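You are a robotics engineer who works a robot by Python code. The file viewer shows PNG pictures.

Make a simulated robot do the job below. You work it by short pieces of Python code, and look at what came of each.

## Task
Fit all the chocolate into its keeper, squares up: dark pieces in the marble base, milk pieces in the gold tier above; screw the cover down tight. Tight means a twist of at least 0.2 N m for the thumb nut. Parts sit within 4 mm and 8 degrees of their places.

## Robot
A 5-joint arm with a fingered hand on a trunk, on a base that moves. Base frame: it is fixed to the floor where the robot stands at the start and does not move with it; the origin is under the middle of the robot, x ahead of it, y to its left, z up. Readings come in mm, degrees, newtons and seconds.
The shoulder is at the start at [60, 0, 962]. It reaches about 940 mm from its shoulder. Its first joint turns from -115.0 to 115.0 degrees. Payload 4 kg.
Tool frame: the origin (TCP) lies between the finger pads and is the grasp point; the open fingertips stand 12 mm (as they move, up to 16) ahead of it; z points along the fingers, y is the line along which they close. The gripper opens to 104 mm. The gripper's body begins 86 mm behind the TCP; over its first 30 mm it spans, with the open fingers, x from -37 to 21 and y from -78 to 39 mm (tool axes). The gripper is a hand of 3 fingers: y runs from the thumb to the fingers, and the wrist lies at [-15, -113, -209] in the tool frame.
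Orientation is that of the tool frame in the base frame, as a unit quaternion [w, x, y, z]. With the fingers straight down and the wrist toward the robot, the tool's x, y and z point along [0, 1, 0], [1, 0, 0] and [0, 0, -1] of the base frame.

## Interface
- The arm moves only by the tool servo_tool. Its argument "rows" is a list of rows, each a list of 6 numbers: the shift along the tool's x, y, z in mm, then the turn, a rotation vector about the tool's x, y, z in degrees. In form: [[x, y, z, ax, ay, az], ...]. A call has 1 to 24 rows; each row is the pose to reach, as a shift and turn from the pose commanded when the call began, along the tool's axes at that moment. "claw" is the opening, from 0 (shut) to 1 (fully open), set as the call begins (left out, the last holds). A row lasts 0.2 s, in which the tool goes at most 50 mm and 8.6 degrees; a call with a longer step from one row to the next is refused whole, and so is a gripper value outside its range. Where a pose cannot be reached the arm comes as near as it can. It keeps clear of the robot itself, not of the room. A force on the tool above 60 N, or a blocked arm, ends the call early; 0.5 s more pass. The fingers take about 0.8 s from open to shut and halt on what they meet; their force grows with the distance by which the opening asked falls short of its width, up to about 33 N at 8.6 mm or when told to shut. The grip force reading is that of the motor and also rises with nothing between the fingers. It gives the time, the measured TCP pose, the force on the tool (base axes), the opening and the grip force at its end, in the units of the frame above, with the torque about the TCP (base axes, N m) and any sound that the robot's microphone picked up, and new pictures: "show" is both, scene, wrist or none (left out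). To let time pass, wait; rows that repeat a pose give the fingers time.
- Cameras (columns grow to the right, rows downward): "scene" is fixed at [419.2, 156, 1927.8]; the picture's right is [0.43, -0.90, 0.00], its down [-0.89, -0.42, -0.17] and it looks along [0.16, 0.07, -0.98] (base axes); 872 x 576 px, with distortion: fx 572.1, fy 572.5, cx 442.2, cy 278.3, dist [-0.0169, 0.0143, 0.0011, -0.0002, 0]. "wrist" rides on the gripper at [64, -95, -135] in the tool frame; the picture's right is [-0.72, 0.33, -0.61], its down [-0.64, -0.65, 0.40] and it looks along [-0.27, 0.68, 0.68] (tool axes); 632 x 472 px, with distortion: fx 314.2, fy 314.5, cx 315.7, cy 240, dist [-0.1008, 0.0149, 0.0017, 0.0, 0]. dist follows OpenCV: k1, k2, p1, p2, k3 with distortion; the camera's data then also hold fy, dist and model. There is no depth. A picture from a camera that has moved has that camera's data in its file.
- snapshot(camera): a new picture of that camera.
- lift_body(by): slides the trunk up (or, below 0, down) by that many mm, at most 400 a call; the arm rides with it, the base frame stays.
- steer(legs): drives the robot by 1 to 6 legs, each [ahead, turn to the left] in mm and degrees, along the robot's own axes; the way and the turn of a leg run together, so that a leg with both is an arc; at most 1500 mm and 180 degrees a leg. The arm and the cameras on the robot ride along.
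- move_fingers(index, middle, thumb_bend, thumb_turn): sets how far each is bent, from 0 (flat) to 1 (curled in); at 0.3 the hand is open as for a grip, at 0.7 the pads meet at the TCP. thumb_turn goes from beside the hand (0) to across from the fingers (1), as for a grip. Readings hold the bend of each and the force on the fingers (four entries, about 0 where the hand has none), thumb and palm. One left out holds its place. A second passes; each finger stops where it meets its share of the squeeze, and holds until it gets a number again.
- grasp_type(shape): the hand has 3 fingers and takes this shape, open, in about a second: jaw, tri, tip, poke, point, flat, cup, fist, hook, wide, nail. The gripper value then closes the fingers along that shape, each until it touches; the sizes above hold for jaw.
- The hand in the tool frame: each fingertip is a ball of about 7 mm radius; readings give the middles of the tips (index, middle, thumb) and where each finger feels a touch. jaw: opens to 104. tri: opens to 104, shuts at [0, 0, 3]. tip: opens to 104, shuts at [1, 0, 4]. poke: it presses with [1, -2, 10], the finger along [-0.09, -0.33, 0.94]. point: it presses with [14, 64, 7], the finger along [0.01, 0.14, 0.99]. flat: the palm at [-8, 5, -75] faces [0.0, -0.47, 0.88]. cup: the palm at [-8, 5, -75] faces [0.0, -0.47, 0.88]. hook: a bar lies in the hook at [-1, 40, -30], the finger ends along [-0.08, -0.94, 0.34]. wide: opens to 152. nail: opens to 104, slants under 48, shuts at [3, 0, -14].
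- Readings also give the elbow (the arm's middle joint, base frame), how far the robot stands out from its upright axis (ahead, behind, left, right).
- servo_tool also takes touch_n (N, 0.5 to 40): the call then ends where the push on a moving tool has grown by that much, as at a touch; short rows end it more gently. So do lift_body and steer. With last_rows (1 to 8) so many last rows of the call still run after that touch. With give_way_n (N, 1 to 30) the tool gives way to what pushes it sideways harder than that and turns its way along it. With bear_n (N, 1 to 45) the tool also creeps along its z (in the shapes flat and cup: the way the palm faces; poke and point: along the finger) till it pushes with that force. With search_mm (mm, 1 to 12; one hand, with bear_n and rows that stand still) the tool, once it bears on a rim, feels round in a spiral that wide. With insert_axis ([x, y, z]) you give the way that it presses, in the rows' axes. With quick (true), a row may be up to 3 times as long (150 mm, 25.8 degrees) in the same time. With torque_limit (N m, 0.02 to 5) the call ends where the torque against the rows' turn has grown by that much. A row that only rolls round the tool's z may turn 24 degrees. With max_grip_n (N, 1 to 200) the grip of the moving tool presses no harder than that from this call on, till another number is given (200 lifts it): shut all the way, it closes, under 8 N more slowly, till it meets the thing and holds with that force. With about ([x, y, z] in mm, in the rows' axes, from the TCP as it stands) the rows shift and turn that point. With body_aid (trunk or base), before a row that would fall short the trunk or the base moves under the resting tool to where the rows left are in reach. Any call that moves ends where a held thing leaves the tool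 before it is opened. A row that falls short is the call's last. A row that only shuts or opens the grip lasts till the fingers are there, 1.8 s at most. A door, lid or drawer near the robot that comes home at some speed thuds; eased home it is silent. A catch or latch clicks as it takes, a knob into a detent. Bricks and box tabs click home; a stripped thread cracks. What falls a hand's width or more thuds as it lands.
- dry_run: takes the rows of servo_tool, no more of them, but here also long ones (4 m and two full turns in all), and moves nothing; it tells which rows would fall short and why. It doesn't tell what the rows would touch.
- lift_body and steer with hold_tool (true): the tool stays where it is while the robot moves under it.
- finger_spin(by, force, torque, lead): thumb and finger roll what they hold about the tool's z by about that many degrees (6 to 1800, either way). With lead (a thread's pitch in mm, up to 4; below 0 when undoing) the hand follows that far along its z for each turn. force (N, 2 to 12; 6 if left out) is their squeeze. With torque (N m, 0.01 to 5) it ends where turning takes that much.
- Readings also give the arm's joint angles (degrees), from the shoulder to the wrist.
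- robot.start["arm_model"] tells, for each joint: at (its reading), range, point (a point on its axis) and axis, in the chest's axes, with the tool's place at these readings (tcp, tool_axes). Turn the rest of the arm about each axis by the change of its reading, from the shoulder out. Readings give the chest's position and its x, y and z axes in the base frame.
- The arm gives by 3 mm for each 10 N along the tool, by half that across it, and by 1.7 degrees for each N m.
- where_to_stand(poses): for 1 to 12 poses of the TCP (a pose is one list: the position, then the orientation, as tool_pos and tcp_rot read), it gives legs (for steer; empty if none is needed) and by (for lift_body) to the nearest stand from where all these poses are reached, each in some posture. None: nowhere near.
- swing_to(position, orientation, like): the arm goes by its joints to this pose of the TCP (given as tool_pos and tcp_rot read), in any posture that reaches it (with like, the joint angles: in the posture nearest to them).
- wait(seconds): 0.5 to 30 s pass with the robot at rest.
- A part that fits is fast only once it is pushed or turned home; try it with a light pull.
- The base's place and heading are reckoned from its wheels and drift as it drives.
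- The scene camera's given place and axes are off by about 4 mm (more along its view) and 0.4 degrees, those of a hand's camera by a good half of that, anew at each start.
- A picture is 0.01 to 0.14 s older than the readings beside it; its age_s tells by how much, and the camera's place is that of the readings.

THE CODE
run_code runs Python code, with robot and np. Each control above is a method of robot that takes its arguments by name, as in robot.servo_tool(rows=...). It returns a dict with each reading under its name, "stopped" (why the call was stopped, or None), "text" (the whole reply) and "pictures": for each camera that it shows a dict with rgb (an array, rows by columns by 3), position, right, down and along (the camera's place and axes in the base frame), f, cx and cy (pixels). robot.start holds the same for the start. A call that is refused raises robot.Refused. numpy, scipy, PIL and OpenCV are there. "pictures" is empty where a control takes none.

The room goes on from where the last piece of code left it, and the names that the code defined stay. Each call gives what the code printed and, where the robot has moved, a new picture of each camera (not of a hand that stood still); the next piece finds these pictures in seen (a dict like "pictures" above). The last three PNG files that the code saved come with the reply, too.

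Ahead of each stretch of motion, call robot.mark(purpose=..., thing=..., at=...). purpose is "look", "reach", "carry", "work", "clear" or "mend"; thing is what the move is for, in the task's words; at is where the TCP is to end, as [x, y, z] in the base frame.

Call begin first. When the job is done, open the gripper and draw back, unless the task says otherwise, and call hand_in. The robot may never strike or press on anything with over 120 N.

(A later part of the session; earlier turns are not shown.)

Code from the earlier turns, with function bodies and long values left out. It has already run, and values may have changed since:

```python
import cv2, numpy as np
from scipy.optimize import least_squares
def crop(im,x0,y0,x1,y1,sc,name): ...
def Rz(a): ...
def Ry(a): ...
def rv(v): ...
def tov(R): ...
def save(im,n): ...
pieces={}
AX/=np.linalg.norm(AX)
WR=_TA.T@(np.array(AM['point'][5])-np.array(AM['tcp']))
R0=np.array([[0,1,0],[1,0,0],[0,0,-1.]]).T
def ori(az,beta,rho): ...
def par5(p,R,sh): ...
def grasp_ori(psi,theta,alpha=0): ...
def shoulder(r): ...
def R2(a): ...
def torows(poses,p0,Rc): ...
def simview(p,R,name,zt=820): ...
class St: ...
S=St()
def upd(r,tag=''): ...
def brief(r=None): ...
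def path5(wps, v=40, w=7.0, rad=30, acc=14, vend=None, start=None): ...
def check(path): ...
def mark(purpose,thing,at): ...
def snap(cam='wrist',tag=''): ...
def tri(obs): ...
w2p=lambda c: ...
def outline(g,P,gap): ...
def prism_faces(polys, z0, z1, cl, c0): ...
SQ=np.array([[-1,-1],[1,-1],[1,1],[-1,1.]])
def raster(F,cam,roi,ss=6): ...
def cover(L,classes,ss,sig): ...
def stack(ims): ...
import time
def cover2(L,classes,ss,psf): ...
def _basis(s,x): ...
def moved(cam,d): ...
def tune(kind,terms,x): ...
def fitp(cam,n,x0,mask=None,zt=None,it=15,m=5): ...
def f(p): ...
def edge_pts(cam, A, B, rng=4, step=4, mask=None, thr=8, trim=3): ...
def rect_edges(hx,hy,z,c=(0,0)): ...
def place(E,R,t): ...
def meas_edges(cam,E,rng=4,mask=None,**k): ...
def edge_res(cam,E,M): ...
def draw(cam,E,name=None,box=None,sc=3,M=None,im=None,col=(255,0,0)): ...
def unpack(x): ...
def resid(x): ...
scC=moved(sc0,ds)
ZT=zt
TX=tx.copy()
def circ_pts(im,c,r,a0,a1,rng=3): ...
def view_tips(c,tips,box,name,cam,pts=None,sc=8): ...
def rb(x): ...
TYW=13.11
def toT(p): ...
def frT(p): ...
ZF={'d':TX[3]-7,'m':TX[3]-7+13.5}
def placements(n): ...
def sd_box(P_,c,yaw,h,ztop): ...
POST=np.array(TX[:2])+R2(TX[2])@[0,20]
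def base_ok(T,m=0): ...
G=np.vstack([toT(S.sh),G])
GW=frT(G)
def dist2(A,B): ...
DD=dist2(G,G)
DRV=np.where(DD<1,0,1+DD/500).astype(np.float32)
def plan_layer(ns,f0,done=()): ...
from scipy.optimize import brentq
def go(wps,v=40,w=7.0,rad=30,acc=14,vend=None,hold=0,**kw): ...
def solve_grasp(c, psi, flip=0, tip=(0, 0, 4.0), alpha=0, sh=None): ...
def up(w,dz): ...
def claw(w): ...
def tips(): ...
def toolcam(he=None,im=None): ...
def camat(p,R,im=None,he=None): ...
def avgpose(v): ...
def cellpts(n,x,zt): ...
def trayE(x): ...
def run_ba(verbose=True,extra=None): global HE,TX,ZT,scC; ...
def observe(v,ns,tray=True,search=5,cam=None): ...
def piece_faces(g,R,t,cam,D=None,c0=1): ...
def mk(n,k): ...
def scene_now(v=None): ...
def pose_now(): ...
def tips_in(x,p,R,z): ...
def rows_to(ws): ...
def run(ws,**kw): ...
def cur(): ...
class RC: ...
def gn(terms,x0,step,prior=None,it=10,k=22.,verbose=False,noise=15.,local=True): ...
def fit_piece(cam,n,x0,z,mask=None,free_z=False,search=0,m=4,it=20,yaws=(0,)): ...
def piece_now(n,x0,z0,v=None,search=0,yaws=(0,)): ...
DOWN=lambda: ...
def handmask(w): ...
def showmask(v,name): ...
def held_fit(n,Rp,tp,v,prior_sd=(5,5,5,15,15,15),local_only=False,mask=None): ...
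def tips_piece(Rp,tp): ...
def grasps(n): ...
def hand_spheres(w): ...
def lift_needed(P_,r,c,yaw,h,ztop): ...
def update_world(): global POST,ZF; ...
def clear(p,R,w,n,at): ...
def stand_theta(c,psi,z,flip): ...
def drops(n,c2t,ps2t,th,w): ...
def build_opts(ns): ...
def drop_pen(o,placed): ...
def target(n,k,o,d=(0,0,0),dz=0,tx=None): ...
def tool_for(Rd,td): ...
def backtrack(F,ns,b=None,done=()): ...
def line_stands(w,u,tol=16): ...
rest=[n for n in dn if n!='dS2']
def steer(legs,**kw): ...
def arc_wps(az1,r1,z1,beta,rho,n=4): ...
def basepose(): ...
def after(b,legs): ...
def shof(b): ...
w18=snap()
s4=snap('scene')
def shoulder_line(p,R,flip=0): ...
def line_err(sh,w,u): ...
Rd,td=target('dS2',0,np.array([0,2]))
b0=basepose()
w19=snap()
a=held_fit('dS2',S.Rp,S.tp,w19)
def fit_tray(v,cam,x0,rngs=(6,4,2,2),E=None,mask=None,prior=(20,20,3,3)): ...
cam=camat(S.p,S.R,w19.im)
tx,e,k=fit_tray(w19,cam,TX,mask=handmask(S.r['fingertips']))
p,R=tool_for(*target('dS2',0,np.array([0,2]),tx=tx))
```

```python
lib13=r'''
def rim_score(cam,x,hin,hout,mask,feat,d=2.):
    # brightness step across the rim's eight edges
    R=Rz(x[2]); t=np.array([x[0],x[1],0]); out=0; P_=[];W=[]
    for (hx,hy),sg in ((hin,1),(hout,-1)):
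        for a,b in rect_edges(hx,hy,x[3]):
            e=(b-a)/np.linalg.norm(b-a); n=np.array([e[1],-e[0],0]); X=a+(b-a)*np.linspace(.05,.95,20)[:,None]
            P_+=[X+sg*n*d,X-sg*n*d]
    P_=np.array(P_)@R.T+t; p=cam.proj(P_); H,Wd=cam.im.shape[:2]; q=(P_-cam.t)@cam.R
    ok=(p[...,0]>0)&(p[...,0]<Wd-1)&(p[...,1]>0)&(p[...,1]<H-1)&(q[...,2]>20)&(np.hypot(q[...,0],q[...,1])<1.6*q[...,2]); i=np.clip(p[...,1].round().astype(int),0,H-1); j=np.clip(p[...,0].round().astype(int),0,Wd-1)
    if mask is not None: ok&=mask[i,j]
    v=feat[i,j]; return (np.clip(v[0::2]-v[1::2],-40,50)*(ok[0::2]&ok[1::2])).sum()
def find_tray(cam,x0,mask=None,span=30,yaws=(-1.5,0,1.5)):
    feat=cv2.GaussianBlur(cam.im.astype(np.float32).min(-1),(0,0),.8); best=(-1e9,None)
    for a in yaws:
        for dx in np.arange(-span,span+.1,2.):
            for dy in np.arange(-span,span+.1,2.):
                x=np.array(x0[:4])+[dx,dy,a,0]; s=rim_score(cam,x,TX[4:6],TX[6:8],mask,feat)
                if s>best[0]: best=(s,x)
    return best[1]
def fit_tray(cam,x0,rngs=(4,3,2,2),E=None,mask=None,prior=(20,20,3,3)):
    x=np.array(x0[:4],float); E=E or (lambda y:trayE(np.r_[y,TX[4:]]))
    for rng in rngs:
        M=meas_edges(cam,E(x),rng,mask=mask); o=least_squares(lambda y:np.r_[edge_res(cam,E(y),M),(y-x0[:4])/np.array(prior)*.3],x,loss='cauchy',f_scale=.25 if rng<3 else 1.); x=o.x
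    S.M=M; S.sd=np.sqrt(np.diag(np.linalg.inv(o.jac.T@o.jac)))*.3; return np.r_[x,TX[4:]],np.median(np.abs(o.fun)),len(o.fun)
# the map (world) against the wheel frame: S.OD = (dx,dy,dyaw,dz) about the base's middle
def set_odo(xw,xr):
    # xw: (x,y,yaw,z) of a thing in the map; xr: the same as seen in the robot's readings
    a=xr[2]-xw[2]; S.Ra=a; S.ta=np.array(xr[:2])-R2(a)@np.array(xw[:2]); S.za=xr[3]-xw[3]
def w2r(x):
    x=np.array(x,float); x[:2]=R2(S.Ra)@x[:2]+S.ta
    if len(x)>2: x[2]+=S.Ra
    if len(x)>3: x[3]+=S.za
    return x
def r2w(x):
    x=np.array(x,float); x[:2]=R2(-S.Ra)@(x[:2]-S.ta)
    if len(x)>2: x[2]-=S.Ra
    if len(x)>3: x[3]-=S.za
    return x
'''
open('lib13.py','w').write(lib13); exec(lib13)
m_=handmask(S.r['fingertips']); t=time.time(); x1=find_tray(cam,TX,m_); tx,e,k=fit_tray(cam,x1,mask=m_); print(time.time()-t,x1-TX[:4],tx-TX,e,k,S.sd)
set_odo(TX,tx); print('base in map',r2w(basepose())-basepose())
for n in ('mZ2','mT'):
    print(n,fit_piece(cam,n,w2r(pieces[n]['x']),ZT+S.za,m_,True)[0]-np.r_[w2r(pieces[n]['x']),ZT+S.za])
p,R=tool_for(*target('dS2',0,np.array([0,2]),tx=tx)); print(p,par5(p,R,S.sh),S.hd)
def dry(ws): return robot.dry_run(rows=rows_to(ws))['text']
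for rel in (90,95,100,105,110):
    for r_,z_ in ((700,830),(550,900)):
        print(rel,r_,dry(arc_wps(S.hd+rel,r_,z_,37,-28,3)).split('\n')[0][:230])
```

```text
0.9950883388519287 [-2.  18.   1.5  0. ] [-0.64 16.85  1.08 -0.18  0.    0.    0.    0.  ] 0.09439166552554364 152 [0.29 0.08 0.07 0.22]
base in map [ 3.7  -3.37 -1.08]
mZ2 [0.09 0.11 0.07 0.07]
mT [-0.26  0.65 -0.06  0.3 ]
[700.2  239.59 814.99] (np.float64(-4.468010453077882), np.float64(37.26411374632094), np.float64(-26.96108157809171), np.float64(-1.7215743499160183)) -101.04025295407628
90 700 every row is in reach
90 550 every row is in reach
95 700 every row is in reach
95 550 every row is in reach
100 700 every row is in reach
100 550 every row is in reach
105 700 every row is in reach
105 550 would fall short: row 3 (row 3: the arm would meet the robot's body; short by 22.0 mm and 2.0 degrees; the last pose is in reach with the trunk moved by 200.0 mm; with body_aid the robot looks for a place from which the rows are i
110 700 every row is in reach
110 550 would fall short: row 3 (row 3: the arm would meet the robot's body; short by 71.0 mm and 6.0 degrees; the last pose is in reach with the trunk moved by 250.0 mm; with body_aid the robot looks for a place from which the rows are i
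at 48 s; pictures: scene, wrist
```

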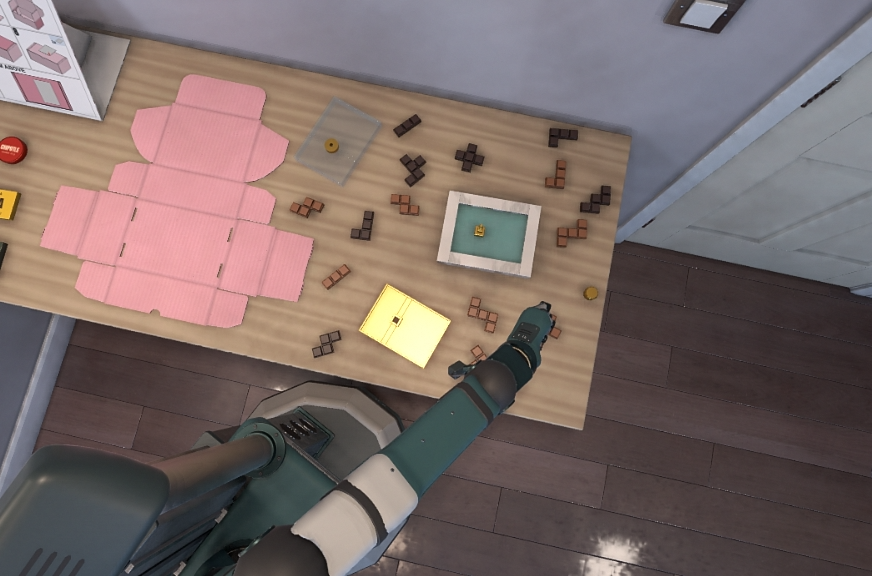

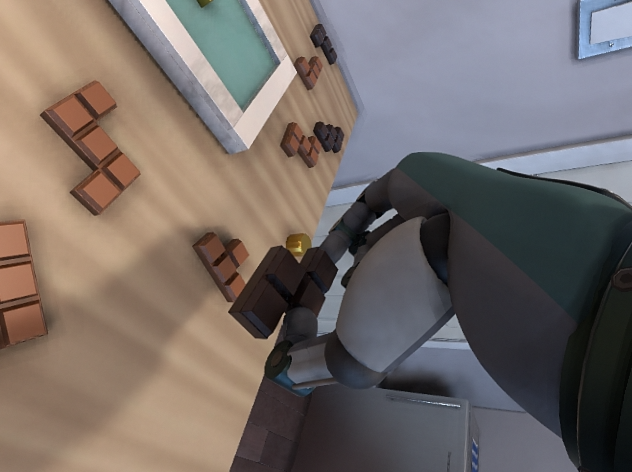

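```python
def solve_place(n,Rd,td,ref=None):
    # reachable tool pose that gives the piece its heading and place, with the least tilt
    cg=np.r_[pieces[n]['g'].mean(0)*20,0] if ref is None else ref; c=td+Rd@cg
    p,R=tool_for(Rd,td); az=par5(p,R,S.sh)[0]; u=Rz(az)@[1,0,0]
    def pr(t): Rq=rv(u*t)@Rd; return tool_for(Rq,c-Rq@cg)
    t=brentq(lambda t:par5(*pr(t),S.sh)[3],-25,25); p,R=pr(t); _,b,rho,_=par5(p,R,S.sh); return np.r_[p,b,rho],t
def piece_in_tray(n,tx,k,o,Rp=None,tp=None):
    # offsets of the held piece from its nominal place, in the tray's axes; heights of its lower corners over the floor
    Rp=S.Rp if Rp is None else Rp; tp=S.tp if tp is None else tp
    Rd,td=target(n,k,o,tx=tx); R=S.R@Rp; t=S.p+S.R@tp; cg=np.r_[pieces[n]['g'].mean(0)*20,0]
    d=Rz(-tx[2])@(t+R@cg-td-Rd@cg); e=Rz(-tx[2])@tov(R@Rd.T); O=outline(pieces[n]['g'],20,.5); z=(np.c_[O,np.zeros(len(O))]@R.T+t)[:,2]-td[2]
    return d,e,(z.min(),z.max())
K,O=0,np.array([0,2])
wp,tilt=solve_place('dS2',*target('dS2',K,O,d=(0,0,0),tx=tx)); print(wp,tilt)
mark('carry','dark chocolate S piece',wp)
go([up(wp,85),up(wp,17)],v=36,rad=14,acc=10)
w20=snap(); a=held_fit('dS2',S.Rp,S.tp,w20); print(a[2:]); S.Rp,S.tp=a[0],a[1]; save(S.T.pic(S.fx,4),'b.png')
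def piece_mask(n,v,Rp,tp,grow=3):
    c=toolcam(); L=raster(piece_faces(pieces[n]['g'],Rp,tp,c),c,(0,0,632,472),1)>0
    return ~(cv2.dilate(L.astype(np.uint8),np.ones((2*grow+1,)*2,np.uint8))>0)
cam=camat(S.p,S.R,w20.im); m_=handmask(S.r['fingertips'])&piece_mask('dS2',w20,S.Rp,S.tp)
tx,e,k=fit_tray(cam,tx,mask=m_); print(tx-TX,e,k,S.sd); draw(cam,trayE(tx),'a.png',(100,100,450,472),3.5,S.M)
print(piece_in_tray('dS2',tx,K,O))
```

```text
[700.21 239.7  814.7   37.25 -26.4 ] 1.7129766711270629
t 50.7 p [700.2, 241.8, 832.0] az -4.9 b 37.0 rho -26.2 oop -0.09 F [0.2, -0.2, 0.2] w 33.5 ff 3.0 stop None base [1.7, 366.4, -100.9] ch [3.9, 363.2, 1042.7]
(array([ 0.12,  0.04,  0.11, -0.57, -2.15,  0.05]), array([0.02, 0.05, 0.05, 0.07, 0.08, 0.04]), np.float64(2.8325607795179124))
[-0.69 18.29  1.1  -0.22  0.    0.    0.    0.  ] 0.13554536734818257 248 [0.03 0.03 0.03 0.05]
(array([ 0.34,  0.31, 16.84]), array([-0.44, -0.96,  0.23]), (np.float64(16.197422429304766), np.float64(17.490340301220044)))
at 51 s; pictures: scene, wrist, b.png, a.png
```

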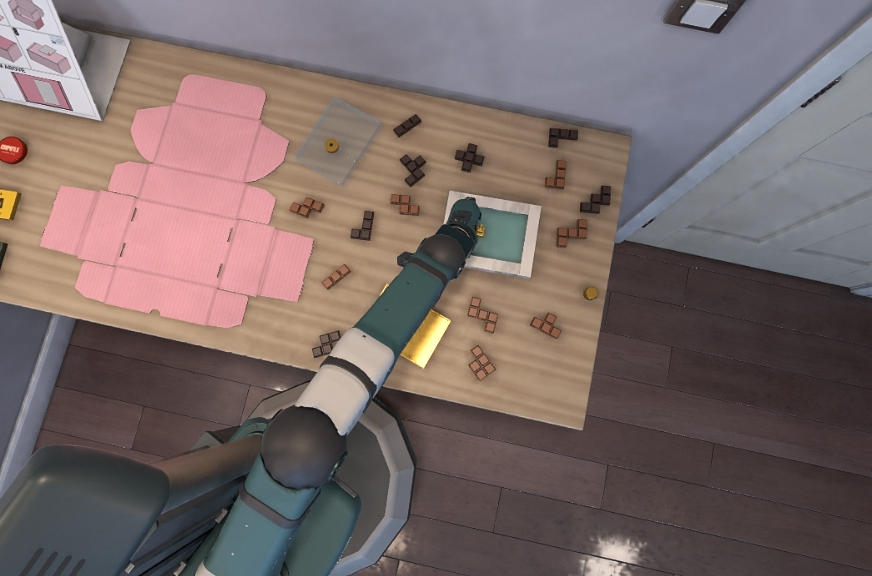

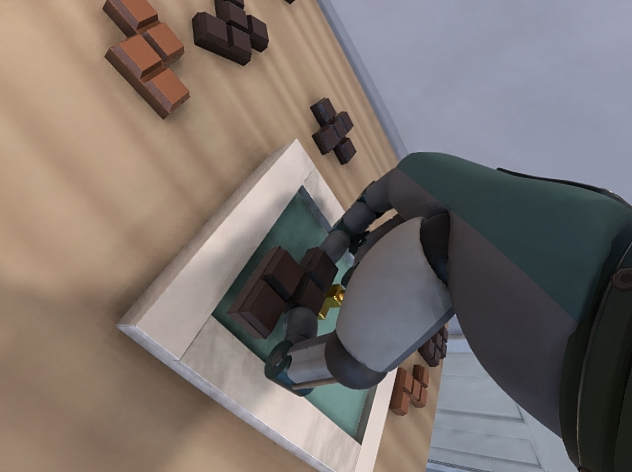

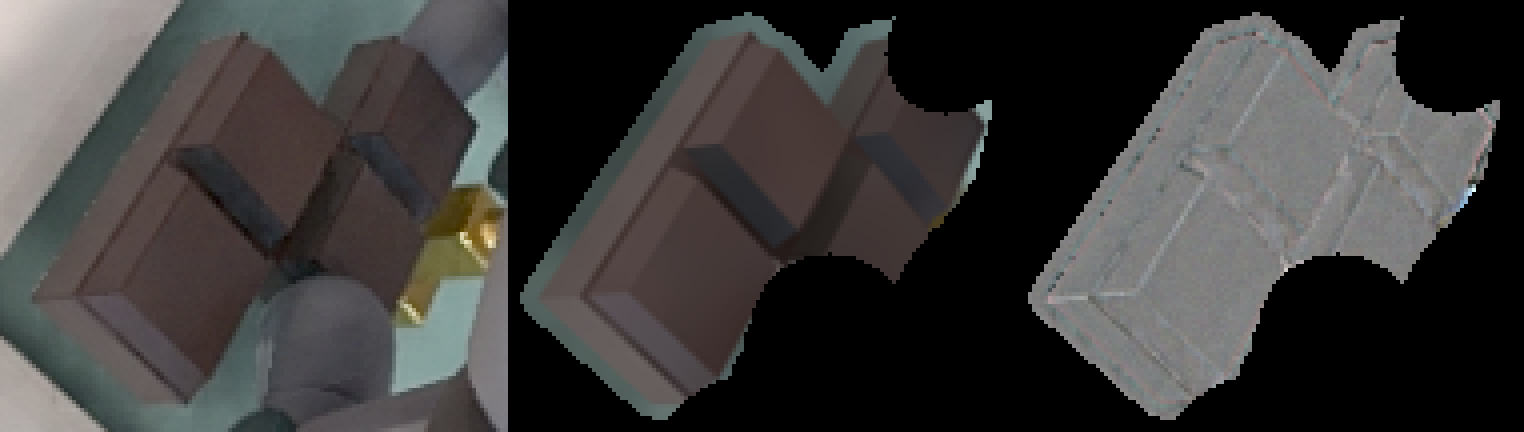

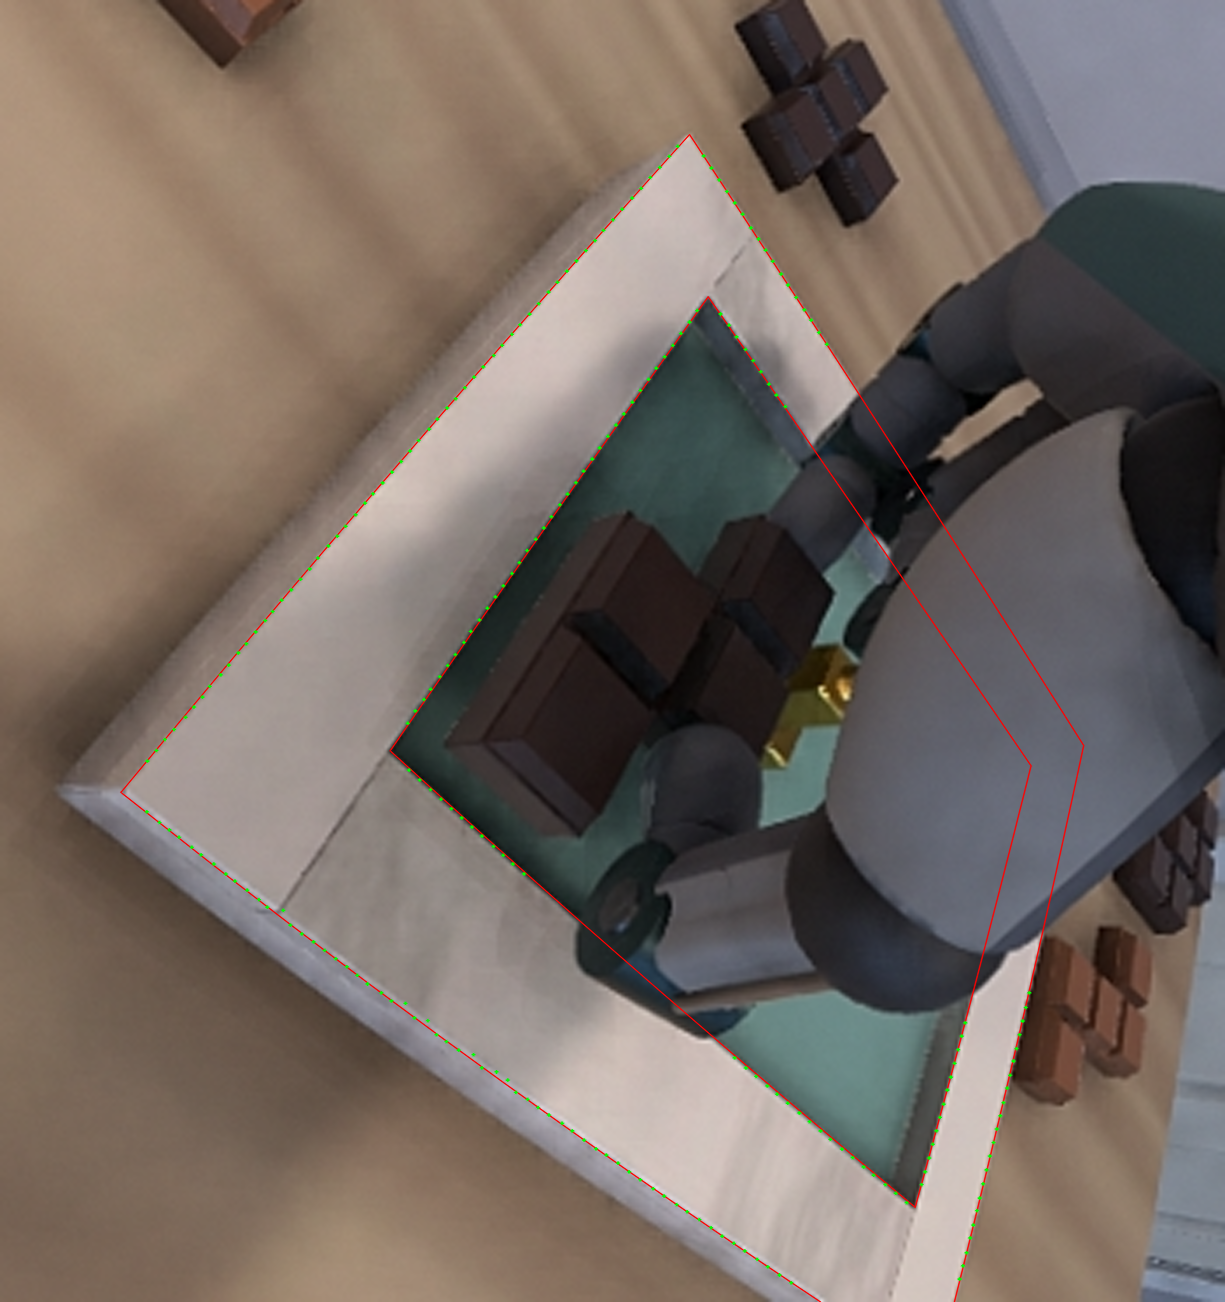

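```python
def E6(y): 
    R=rv([y[4],y[5],0])@Rz(y[2]); t=np.array([y[0],y[1],y[3]]); fl=rect_edges(y[6],y[7],-y[10])
    return place(rect_edges(y[6],y[7],0)+rect_edges(y[8],y[9],0)+[fl[0],fl[1]],R,t)
y=np.r_[tx[:4],0,0,TX[4:8],7.]
for rep in range(3):
    M=meas_edges(cam,E6(y),2.5,mask=m_,thr=4,step=3); o=least_squares(lambda y:np.r_[edge_res(cam,E6(y),M),(y[8]+y[9]-TX[6]-TX[7])*10],y,loss='cauchy',f_scale=.25); y=o.x
print(y-np.r_[tx[:4],np.zeros(7)],np.median(abs(o.fun)),np.sqrt(np.diag(np.linalg.inv(o.jac.T@o.jac)))*.3,[len(m[0]) for m in M])
draw(cam,E6(y),'a.png',(280,160,420,460),4.5,M)
```

```text
[-0.15 -0.21  0.02  0.04  0.19  0.02 50.54 70.98 73.1  93.44  6.67] 0.07097443934114644 [0.1  0.1  0.03 0.07 0.09 0.08 0.11 0.13 0.12 0.12 0.09] [18, 12, 50, 39, 28, 23, 79, 77, 18, 14]
at 51 s; pictures: a.png
```

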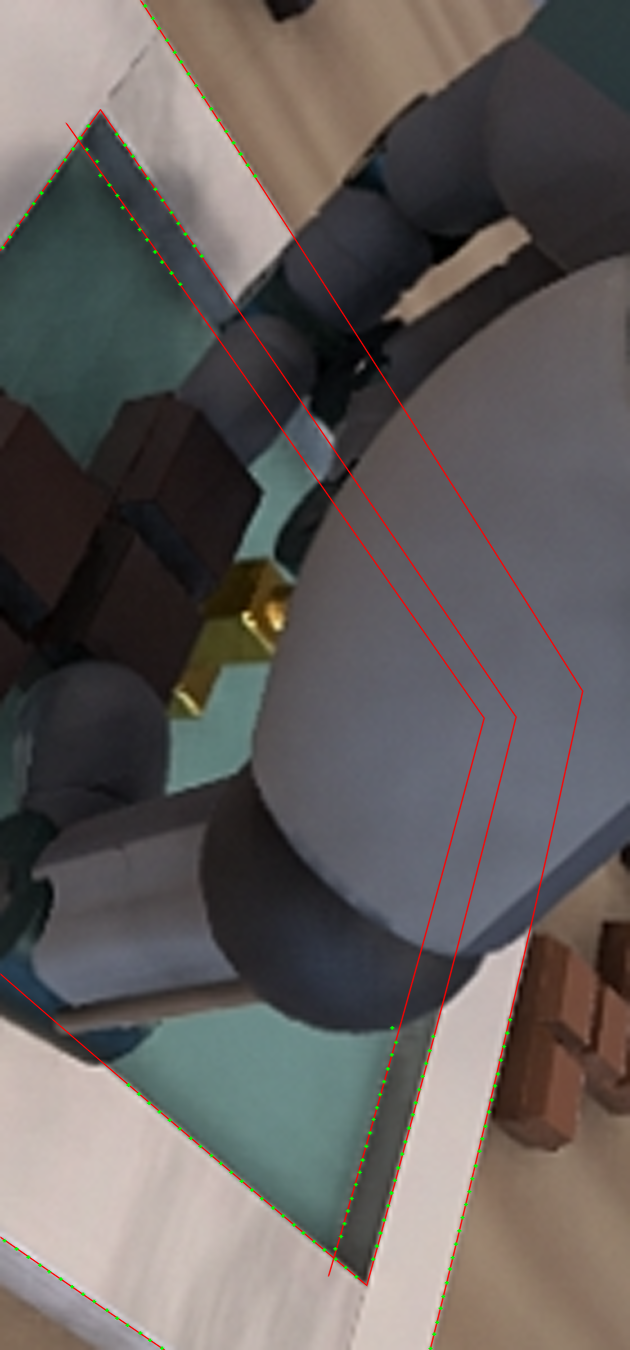

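```python
TX[4:8]=[50.5,70.7,73.2,93.35]; tx[4:8]=TX[4:8]
def update_world():
    global POST,ZF
    POST=np.array(TX[:2])+R2(TX[2])@[0,20]; ZF={'d':TX[3]-6.7,'m':TX[3]-6.7+13.7}
update_world(); tx,e,k=fit_tray(cam,tx,mask=m_); print(piece_in_tray('dS2',tx,K,O))
wp,tilt=solve_place('dS2',*target('dS2',K,O,d=(-.3,.3,0),tx=tx)); print(wp,tilt)
mark('carry','dark chocolate S piece',wp)
run([up(wp,d) for d in (14,11,8.5,6.5,5,3.5,2.2,1.2)],touch_n=1.5)
w21=snap(); a=held_fit('dS2',S.Rp,S.tp,w21); print(a[2:]); S.Rp,S.tp=a[0],a[1]
cam=camat(S.p,S.R,w21.im); m_=handmask(S.r['fingertips'])&piece_mask('dS2',w21,S.Rp,S.tp)
tx,e,k=fit_tray(cam,tx,mask=m_); print(piece_in_tray('dS2',tx,K,O)); crop(w21.im,190,190,400,410,5,'a.png')
```

```text
(array([ 0.42,  0.47, 16.68]), array([-0.44, -0.96,  0.25]), (np.float64(16.03052679141672), np.float64(17.323444663331998)))
[699.45 241.4  815.02  35.98 -25.96] 0.1734498769219604
t 52.6 p [700.2, 240.4, 816.1] az -5.0 b 36.1 rho -26.1 oop -0.12 F [0.6, 0.2, 0.2] w 33.5 ff 2.6 stop None base [1.7, 366.4, -100.9] ch [3.8, 363.2, 1042.7]
(array([-1.7 ,  2.7 , -0.11, -4.6 , -2.5 , -0.59]), array([0.03, 0.05, 0.1 , 0.13, 0.19, 0.04]), np.float64(4.212780732942026))
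(array([ 2.91, -2.66, -0.25]), array([-2.51, -4.39,  1.87]), (np.float64(-3.36228176309055), np.float64(2.86579853195974)))
at 53 s; pictures: scene, wrist, a.png
```

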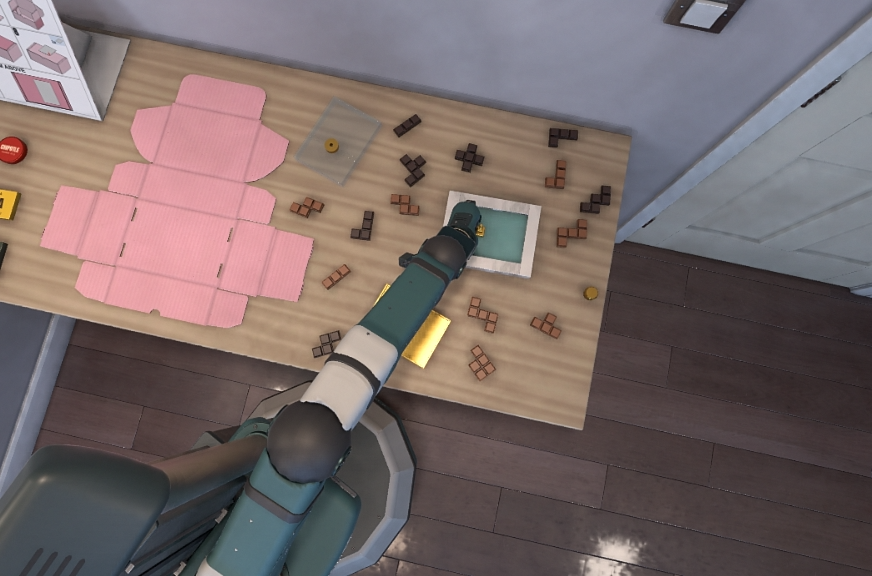

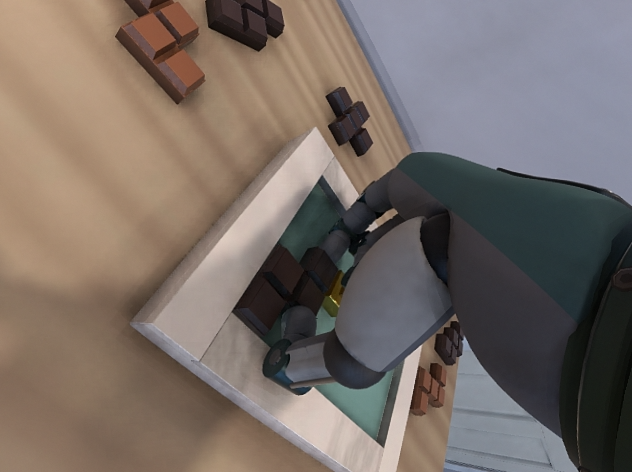

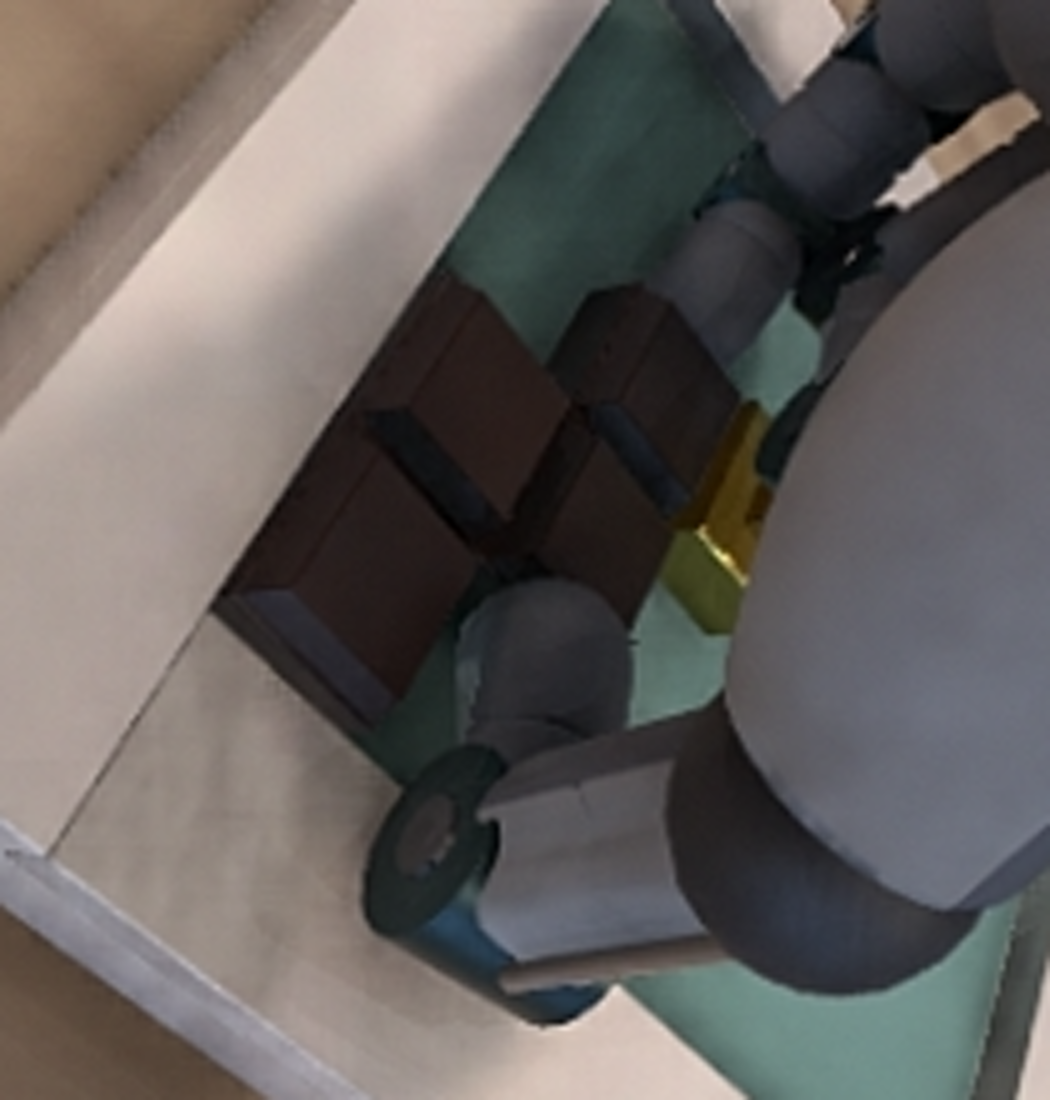

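```python
mark('clear','dark chocolate S piece',up(cur(),75))
w0=cur(); run([w0,up(w0,1),up(w0,6),up(w0,20),up(w0,42),up(w0,64),up(w0,75)],claw=claw(45))
w22=snap(); cam=camat(S.p,S.R,w22.im); m_=handmask(S.r['fingertips']); tx,e,k=fit_tray(cam,tx,mask=m_); print(tx-TX,e,k); set_odo(TX,tx)
crop(w22.im,130,230,380,472,5,'a.png')
```

```text
t 55.1 p [698.2, 240.8, 892.1] az -5.0 b 36.1 rho -26.1 oop 0.03 F [-0.6, 0.5, -0.3] w 44.6 ff 0.1 stop None base [1.7, 366.4, -100.9] ch [3.9, 363.2, 1042.7]
[-1.87 17.29  1.09  0.89  0.    0.    0.    0.  ] 0.14663059068768192 278
at 55 s; pictures: scene, wrist, a.png
```

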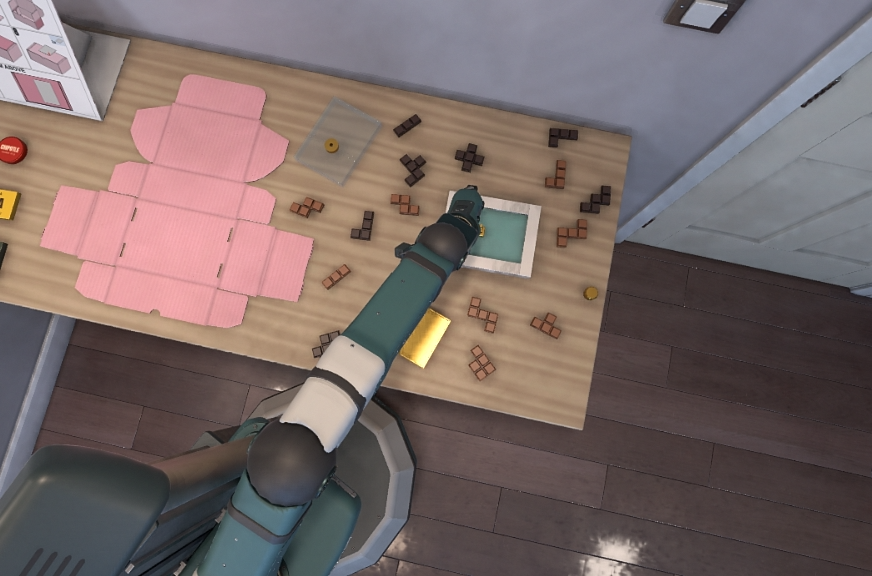

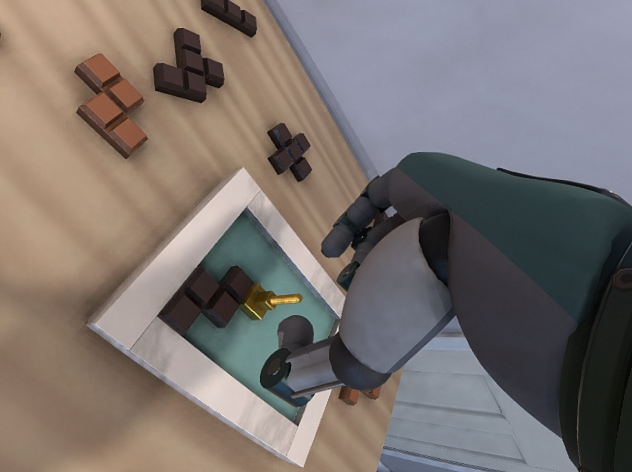

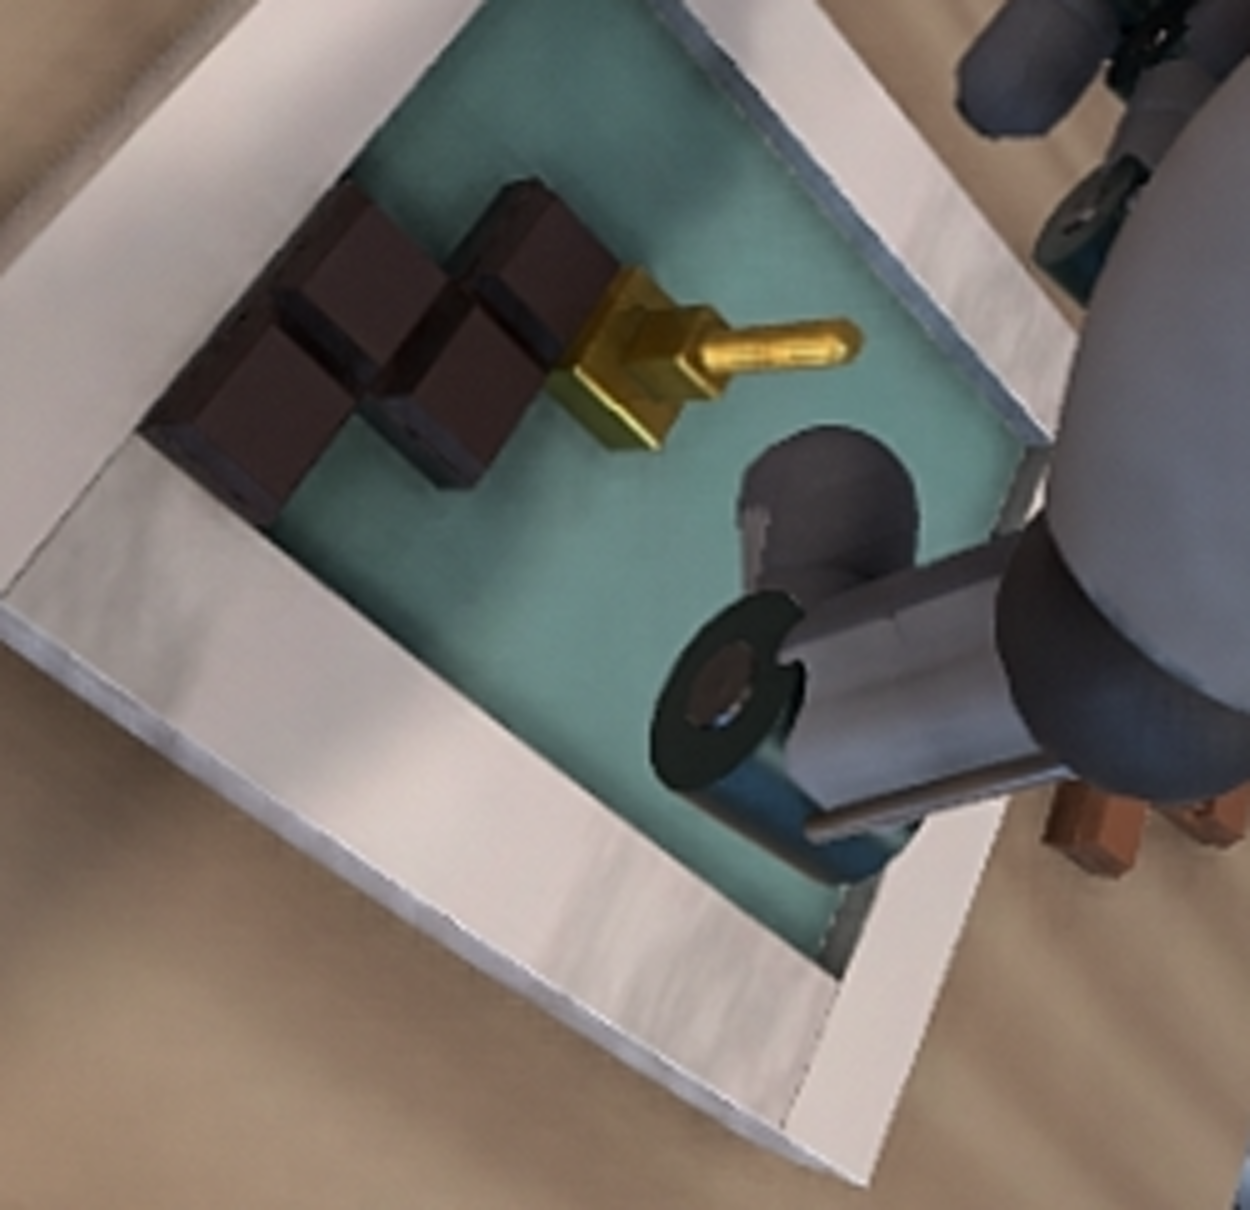

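```python
lib14=r'''
PD=dict(b=9.,hb=12.,s=4.75,hs=25.,r=3.,hr=60.)
PLACED={}
def subdiv(f,L=25):
    out=[]
    for k in range(len(f)):
        a,b=f[k],f[(k+1)%len(f)]; n=max(1,int(np.linalg.norm(b-a)/L)); out+=[a+(b-a)*i/n for i in range(n)]
    return np.array(out)
def post_faces(tx,cam,D=None):
    D=D or PD; R=Rz(tx[2]); t=np.r_[tx[:2]+R2(tx[2])@[0,20],tx[3]-6.7]; cl=R.T@(cam.t-t); a=np.radians(np.arange(0,360,30)); ci=np.c_[np.cos(a),np.sin(a)]
    F=prism_faces([SQ*D['b']],0,D['hb'],cl,30)+prism_faces([SQ*D['s']],D['hb'],D['hs'],cl,35)+[(f,40) for f,c in prism_faces([ci*D['r']],D['hs'],D['hr'],cl,40)]
    return [(f@R.T+t,c) for f,c in F]
def tray_faces(tx,cam,offs,layer='d'):
    # all laid pieces of a layer with rim and post, far to near
    sides=[];tops=[];fr=[]
    for n,(k,o,d) in offs.items():
        if n[0]!=layer: continue
        R,t=target(n,k,o,d=d[:3],dz=d[3] if len(d)>3 else 0,tx=tx)
        if len(d)>4:
            cg=np.r_[pieces[n]['g'].mean(0)*20,0]; c=t+R@cg; R=rv(Rz(tx[2])@[d[4],d[5],0])@R; t=c-R@cg
        F=piece_faces(pieces[n]['g'],R,t,cam); grp=[]
        for f,c in F:
            if c==1: tops.append((f,c))
            elif c<6: sides.append((f,2+(c-2+k)%4))
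            else:
                grp.append((f,c if c==6 else 7+(c-7+k)%4+4*((c-7)//4)))
                if c==6: fr.append(grp); grp=[]
    R=Rz(tx[2]); t=np.r_[tx[:2],tx[3]+(0 if layer=='d' else ZF['m']-TX[3]+RIMH)]; hi=tx[4:6] if layer=='d' else TIN; ho=tx[6:8] if layer=='d' else TOUT
    qi=np.c_[SQ*hi,np.zeros(4)]; qo=np.c_[SQ*ho,np.zeros(4)]
    rim=[(subdiv(np.array([qi[k],qo[k],qo[(k+1)%4],qi[(k+1)%4]]))@R.T+t,20) for k in range(4)]
    rim=[(f,c) for f,c in rim if ((f-cam.t)@cam.R[:,2]).min()>30]
    dist=lambda f:-np.linalg.norm(f.mean(0)[:2]-cam.t[:2])
    sides.sort(key=lambda x:dist(x[0])); fr.sort(key=lambda g:dist(g[-1][0]))
    return sides+rim+tops+[x for g in fr for x in g]
def post_mask(tx,cam,grow=2,layer='d'):
    F=post_faces(tx,cam); D=dict(PD)
    if layer=='m': D['hb']=PD['hs']; F=post_faces(tx,cam,D); 
    zc=tx[3]-6.7+(7 if layer=='d' else 21); F=[(np.c_[f[:,:2],np.maximum(f[:,2],zc)],c) for f,c in F]
    L=raster(F,cam,(0,0,cam.im.shape[1],cam.im.shape[0]),1)>0
    return ~(cv2.dilate(L.astype(np.uint8),np.ones((2*grow+1,)*2,np.uint8))>0)
def fit_laid(cam,tx,n,mask,d0=None,full=False,offs=None,it=20,sd0=(2,2,3,1.5,3,3)):
    offs=dict(PLACED if offs is None else offs); k,o,d=offs[n]; x0=np.zeros(6); d=d if d0 is None else d0; x0[:len(d)]=d
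    def f(x,c): offs[n]=(k,o,x); return tray_faces(tx,c,offs,n[0])
    own=lambda x,c: piece_faces(pieces[n]['g'],*target(n,k,o,d=x[:3],dz=x[3],tx=tx),c)
    T=RC(cam,own,x0,mask=mask&post_mask(tx,cam,layer=n[0]),m=3); T.faces=f; T.classes=[0]+sorted({c for _,c in f(x0,cam)})
    sc=np.linalg.norm(cam.t-[tx[0],tx[1],tx[3]])/cam.f
    x,sd,c=gn([(T,list(range(6)) if full else [0,1,2])],x0,np.array([.35,.35,.8,.35,.9,.9])*sc,it=it,prior=lambda x:(x-x0*[1,1,1,0,0,0])/np.array(sd0),noise=10.)
    S.T=T; S.fx=x; return x,sd,c
'''
open('lib14.py','w').write(lib14); exec(lib14)
y0=np.array([9,12,4.75,25,3,60,0,0.])
def pf(y,c): return post_faces(tx+np.r_[y[6:8],np.zeros(6)],c,dict(b=y[0],hb=y[1],s=y[2],hs=y[3],r=y[4],hr=y[5]))
E=lambda y:[(f[k],f[(k+1)%len(f)]) for f,c in pf(y,cam) if c<40 or len(f)>4 for k in range(len(f))]
T=RC(cam,pf,y0,m=4); y,sd,c=gn([(T,list(range(8)))],y0,[.2,.3,.2,.3,.2,.5,.2,.2],it=30,prior=lambda y:(y-y0)/[1,2,1,3,1,6,.3,.3]); print(y,sd,c)
draw(cam,E(y),'a.png',(230,270,310,330),14)
PLACED['dS2']=(K,O,np.zeros(3)); print(fit_laid(cam,tx,'dS2',m_),fit_laid(cam,tx,'dS2',m_,full=True)); save(S.T.pic(S.fx,4),'b.png')
```

```text
[ 9.42 11.03  4.62 25.57  2.55 61.28  0.22  0.14] [0.03 0.11 0.03 0.09 0.03 0.42 0.06 0.04] 6.316642813135052
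(array([-0.1 , -0.17, -0.62,  0.  ,  0.  ,  0.  ]), array([0.01, 0.01, 0.03, 1.5 , 3.  , 3.  ]), np.float64(3.593945690790925)) (array([-0.49,  0.39, -0.66,  0.95,  1.12, -0.16]), array([0.03, 0.03, 0.04, 0.06, 0.11, 0.08]), np.float64(3.5485099084685534))
at 55 s; pictures: a.png, b.png
```

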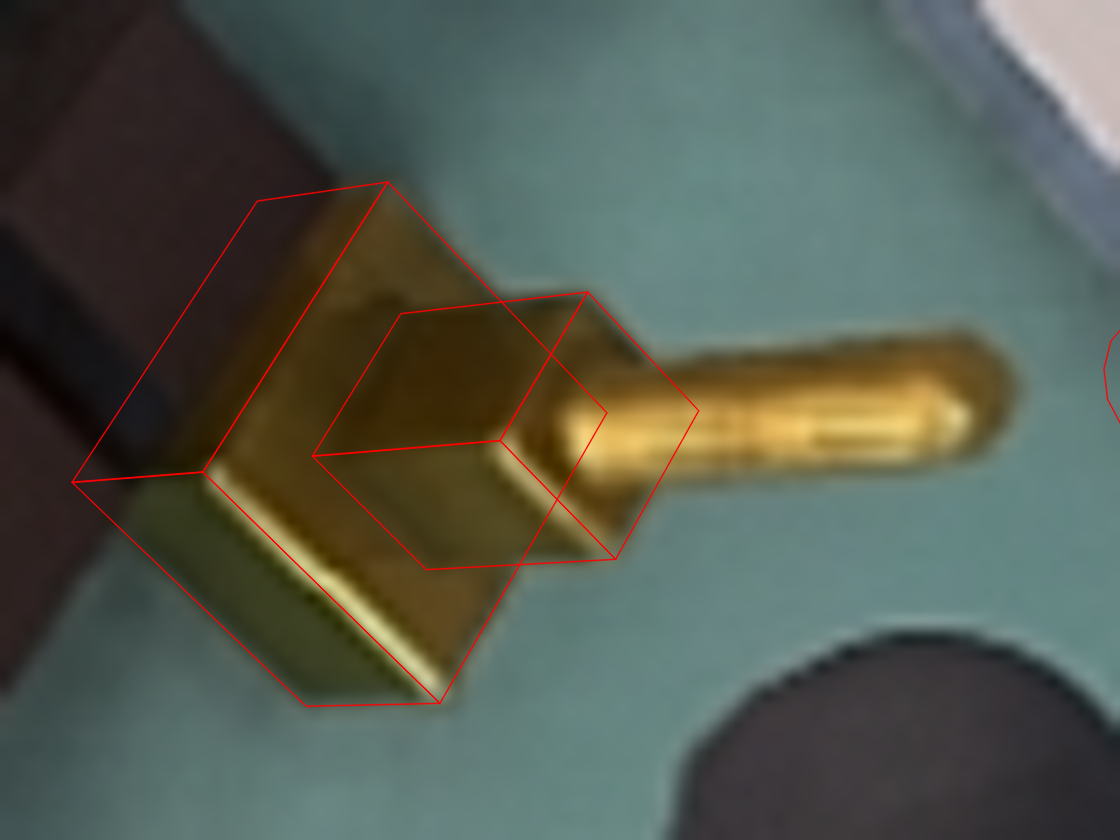

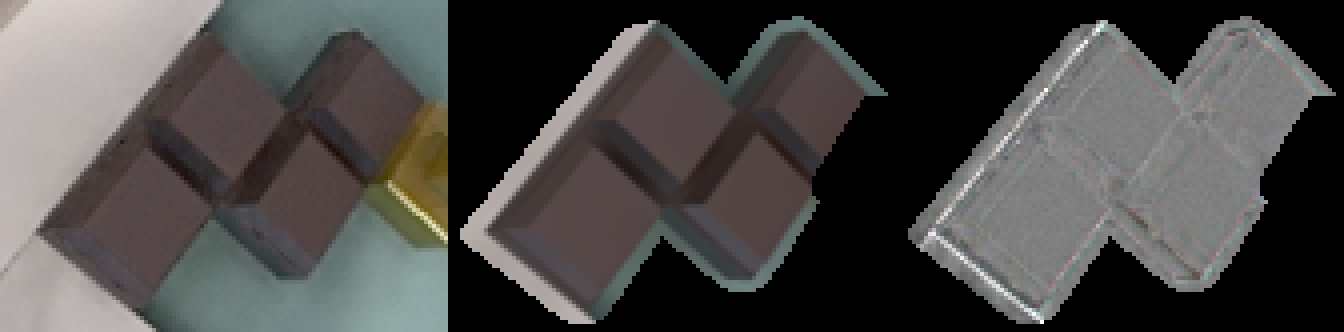

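```python
PD.update(b=9.45,hb=12,s=4.6,hs=25.5,r=2.8,hr=54.)
lib15=r'''
def locate(v,mask,x0=None,search=False,E0=None):
    # the marble base in the readings' frame, and a camera levelled against it
    cam=camat(S.p,S.R,v.im); x0=w2r(TX[:4]) if x0 is None else x0[:4]
    if search: x0=find_tray(cam,x0,mask,span=search)
    E0=E0 or rect_edges(TX[4],TX[5],0)+rect_edges(TX[6],TX[7],0)
    E=lambda y:place(E0,rv([y[4],y[5],0])@Rz(y[2]),np.array([y[0],y[1],y[3]])); y0=np.r_[x0,0,0]; y=y0.copy()
    for rng in (4,3,2,2):
        M=meas_edges(cam,E(y),rng,mask=mask,step=3); o=least_squares(lambda y:np.r_[edge_res(cam,E(y),M),(y-y0)/np.array([20,20,3,3,.12,.12])*.3],y,loss='cauchy',f_scale=.25 if rng<3 else 1.); y=o.x
    S.M=M; S.E=E(y); S.cam0=cam; sd=np.sqrt(np.diag(np.linalg.inv(o.jac.T@o.jac)))*.3; c=np.array([y[0],y[1],y[3]]); Q=rv([y[4],y[5],0]).T
    c2=cam.copy(); c2.R=Q@cam.R; c2.t=Q@(cam.t-c)+c; tx=np.r_[y[:4],TX[4:]]
    print('  tray moved',y[:4]-w2r(TX[:4]),'tilt',y[4:],'sd',sd[:4],'res %.2f n %d'%(np.median(abs(o.fun)),len(o.fun)))
    set_odo(TX,tx); S.tx=tx; return tx,c2
'''
open('lib15.py','w').write(lib15); exec(lib15)
tx,c2=locate(w22,m_); r_=fit_laid(c2,tx,'dS2',m_); print(r_,fit_laid(c2,tx,'dS2',m_,full=True)); PLACED['dS2']=(K,O,r_[0][:3])
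for n in ('dF','mS2','dX'):
    print(n,fit_piece(c2,n,w2r(pieces[n]['x']),ZT+S.za,m_,True)[0]-np.r_[w2r(pieces[n]['x']),ZT+S.za])
def set_start():
    global GW,DD,DRV
    G[0]=toT(r2w(S.sh[:2])); GW=frT(G); DD=dist2(G,G); DRV=np.where(DD<1,0,1+DD/500).astype(np.float32); f0=np.full(len(G),1e4,np.float32); f0[0]=0; return f0
f0=set_start(); build_opts(rest); Fd=plan_layer(rest,f0,['dS2']); pd_=backtrack(Fd,rest,None,['dS2'])
```

```text
tray moved [ 0.08 -0.04  0.04 -0.19] tilt [ 0.11 -0.18] sd [0.05 0.04 0.02 0.1 ] res 0.11 n 371
(array([-0.04, -0.19, -0.66,  0.  ,  0.  ,  0.  ]), array([0.01, 0.01, 0.03, 1.5 , 3.  , 3.  ]), np.float64(3.6024467725697003)) (array([-0.48,  0.34, -0.59,  1.09,  0.63, -0.14]), array([0.04, 0.04, 0.04, 0.09, 0.1 , 0.07]), np.float64(3.520044242252279))
dF [-0.49  0.09  0.02  0.22]
mS2 [-0.78  0.03 -0.14  1.11]
dX [-0.82  0.37 -0.06 -0.06]
dI 3 [(2.8, 0, 19, 0, 0, 0), (3.5, 0, 19, 10, 0, 0), (3.6, 0, 19, 10, 0, 0)]
dF 2 [(2.6, 0, 39, 3, 0, 0), (3.5, -20, 21, 6, 0, 0)]
dX 4 [(0.1, 45, 32, 0, 0, 0), (4.2, -135, 32, 0, 0, 1), (4.3, 45, 32, 0, 0, 0), (6.8, -135, 32, 0, 0, 1)]
dL1 1 [(6.1, 0, 19, 14, 0, 0)]
dW 2 [(1.9, 69, 21, 7, 0, 0), (2.0, 90, 39, 3, 0, 0)]
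dL2 1 [(5.2, 0, 19, 14, 1, 0)]
dS1 3 [(0.7, 69, 21, 0, 0, 0), (3.4, 90, 39, 9, 0, 0), (4.6, -90, 39, 9, 0, 1)]
cost 34.611538
from [ 64.66 294.28]
dF opt 0 face ps2 0 c2 [-10. -41.] w 39 off 3 flip 0 0 th 25 pick [ 64.66 294.28] r 657 place [ 150. -400.] r 554 clear 14.7 drop 4.7
dS1 opt 1 corner ps2 69 c2 [30. 20.] w 22 off 0 flip 0 0 th 2 pick [ 630. -490.] r 682 place [ 630. -490.] r 439 clear 9.4 drop 0.0
dI opt 1 face ps2 0 c2 [-40. -20.] w 19 off 0 flip 0 0 th 13 pick [ 630. -490.] r 665 place [  90. -250.] r 537 clear 16.0 drop 11.6
dW opt 1 corner ps2 69 c2 [-30.  20.] w 22 off 7 flip 0 0 th -5 pick [ 690. -640.] r 379 place [ 480. -520.] r 495 clear 5.6 drop 11.6
dX opt 0 corner ps2 45 c2 [ 20. -20.] w 33 off 0 flip 0 0 th 9 pick [ 480. -520.] r 624 place [ 480. -520.] r 476 clear 16.3 drop 11.6
dL1 opt 0 face ps2 0 c2 [ 40. -41.] w 19 off 14 flip 0 0 th -29 pick [ 690. -640.] r 496 place [150. 380.] r 610 clear 14.8 drop 11.6
dL2 opt 0 face ps2 0 c2 [40. 41.] w 19 off 14 flip 1 0 th -11 pick [150. 380.] r 667 place [ 60. 230.] r 625 clear 2.2 drop 11.6
at 55 s; pictures: none, as the robot has not moved
```

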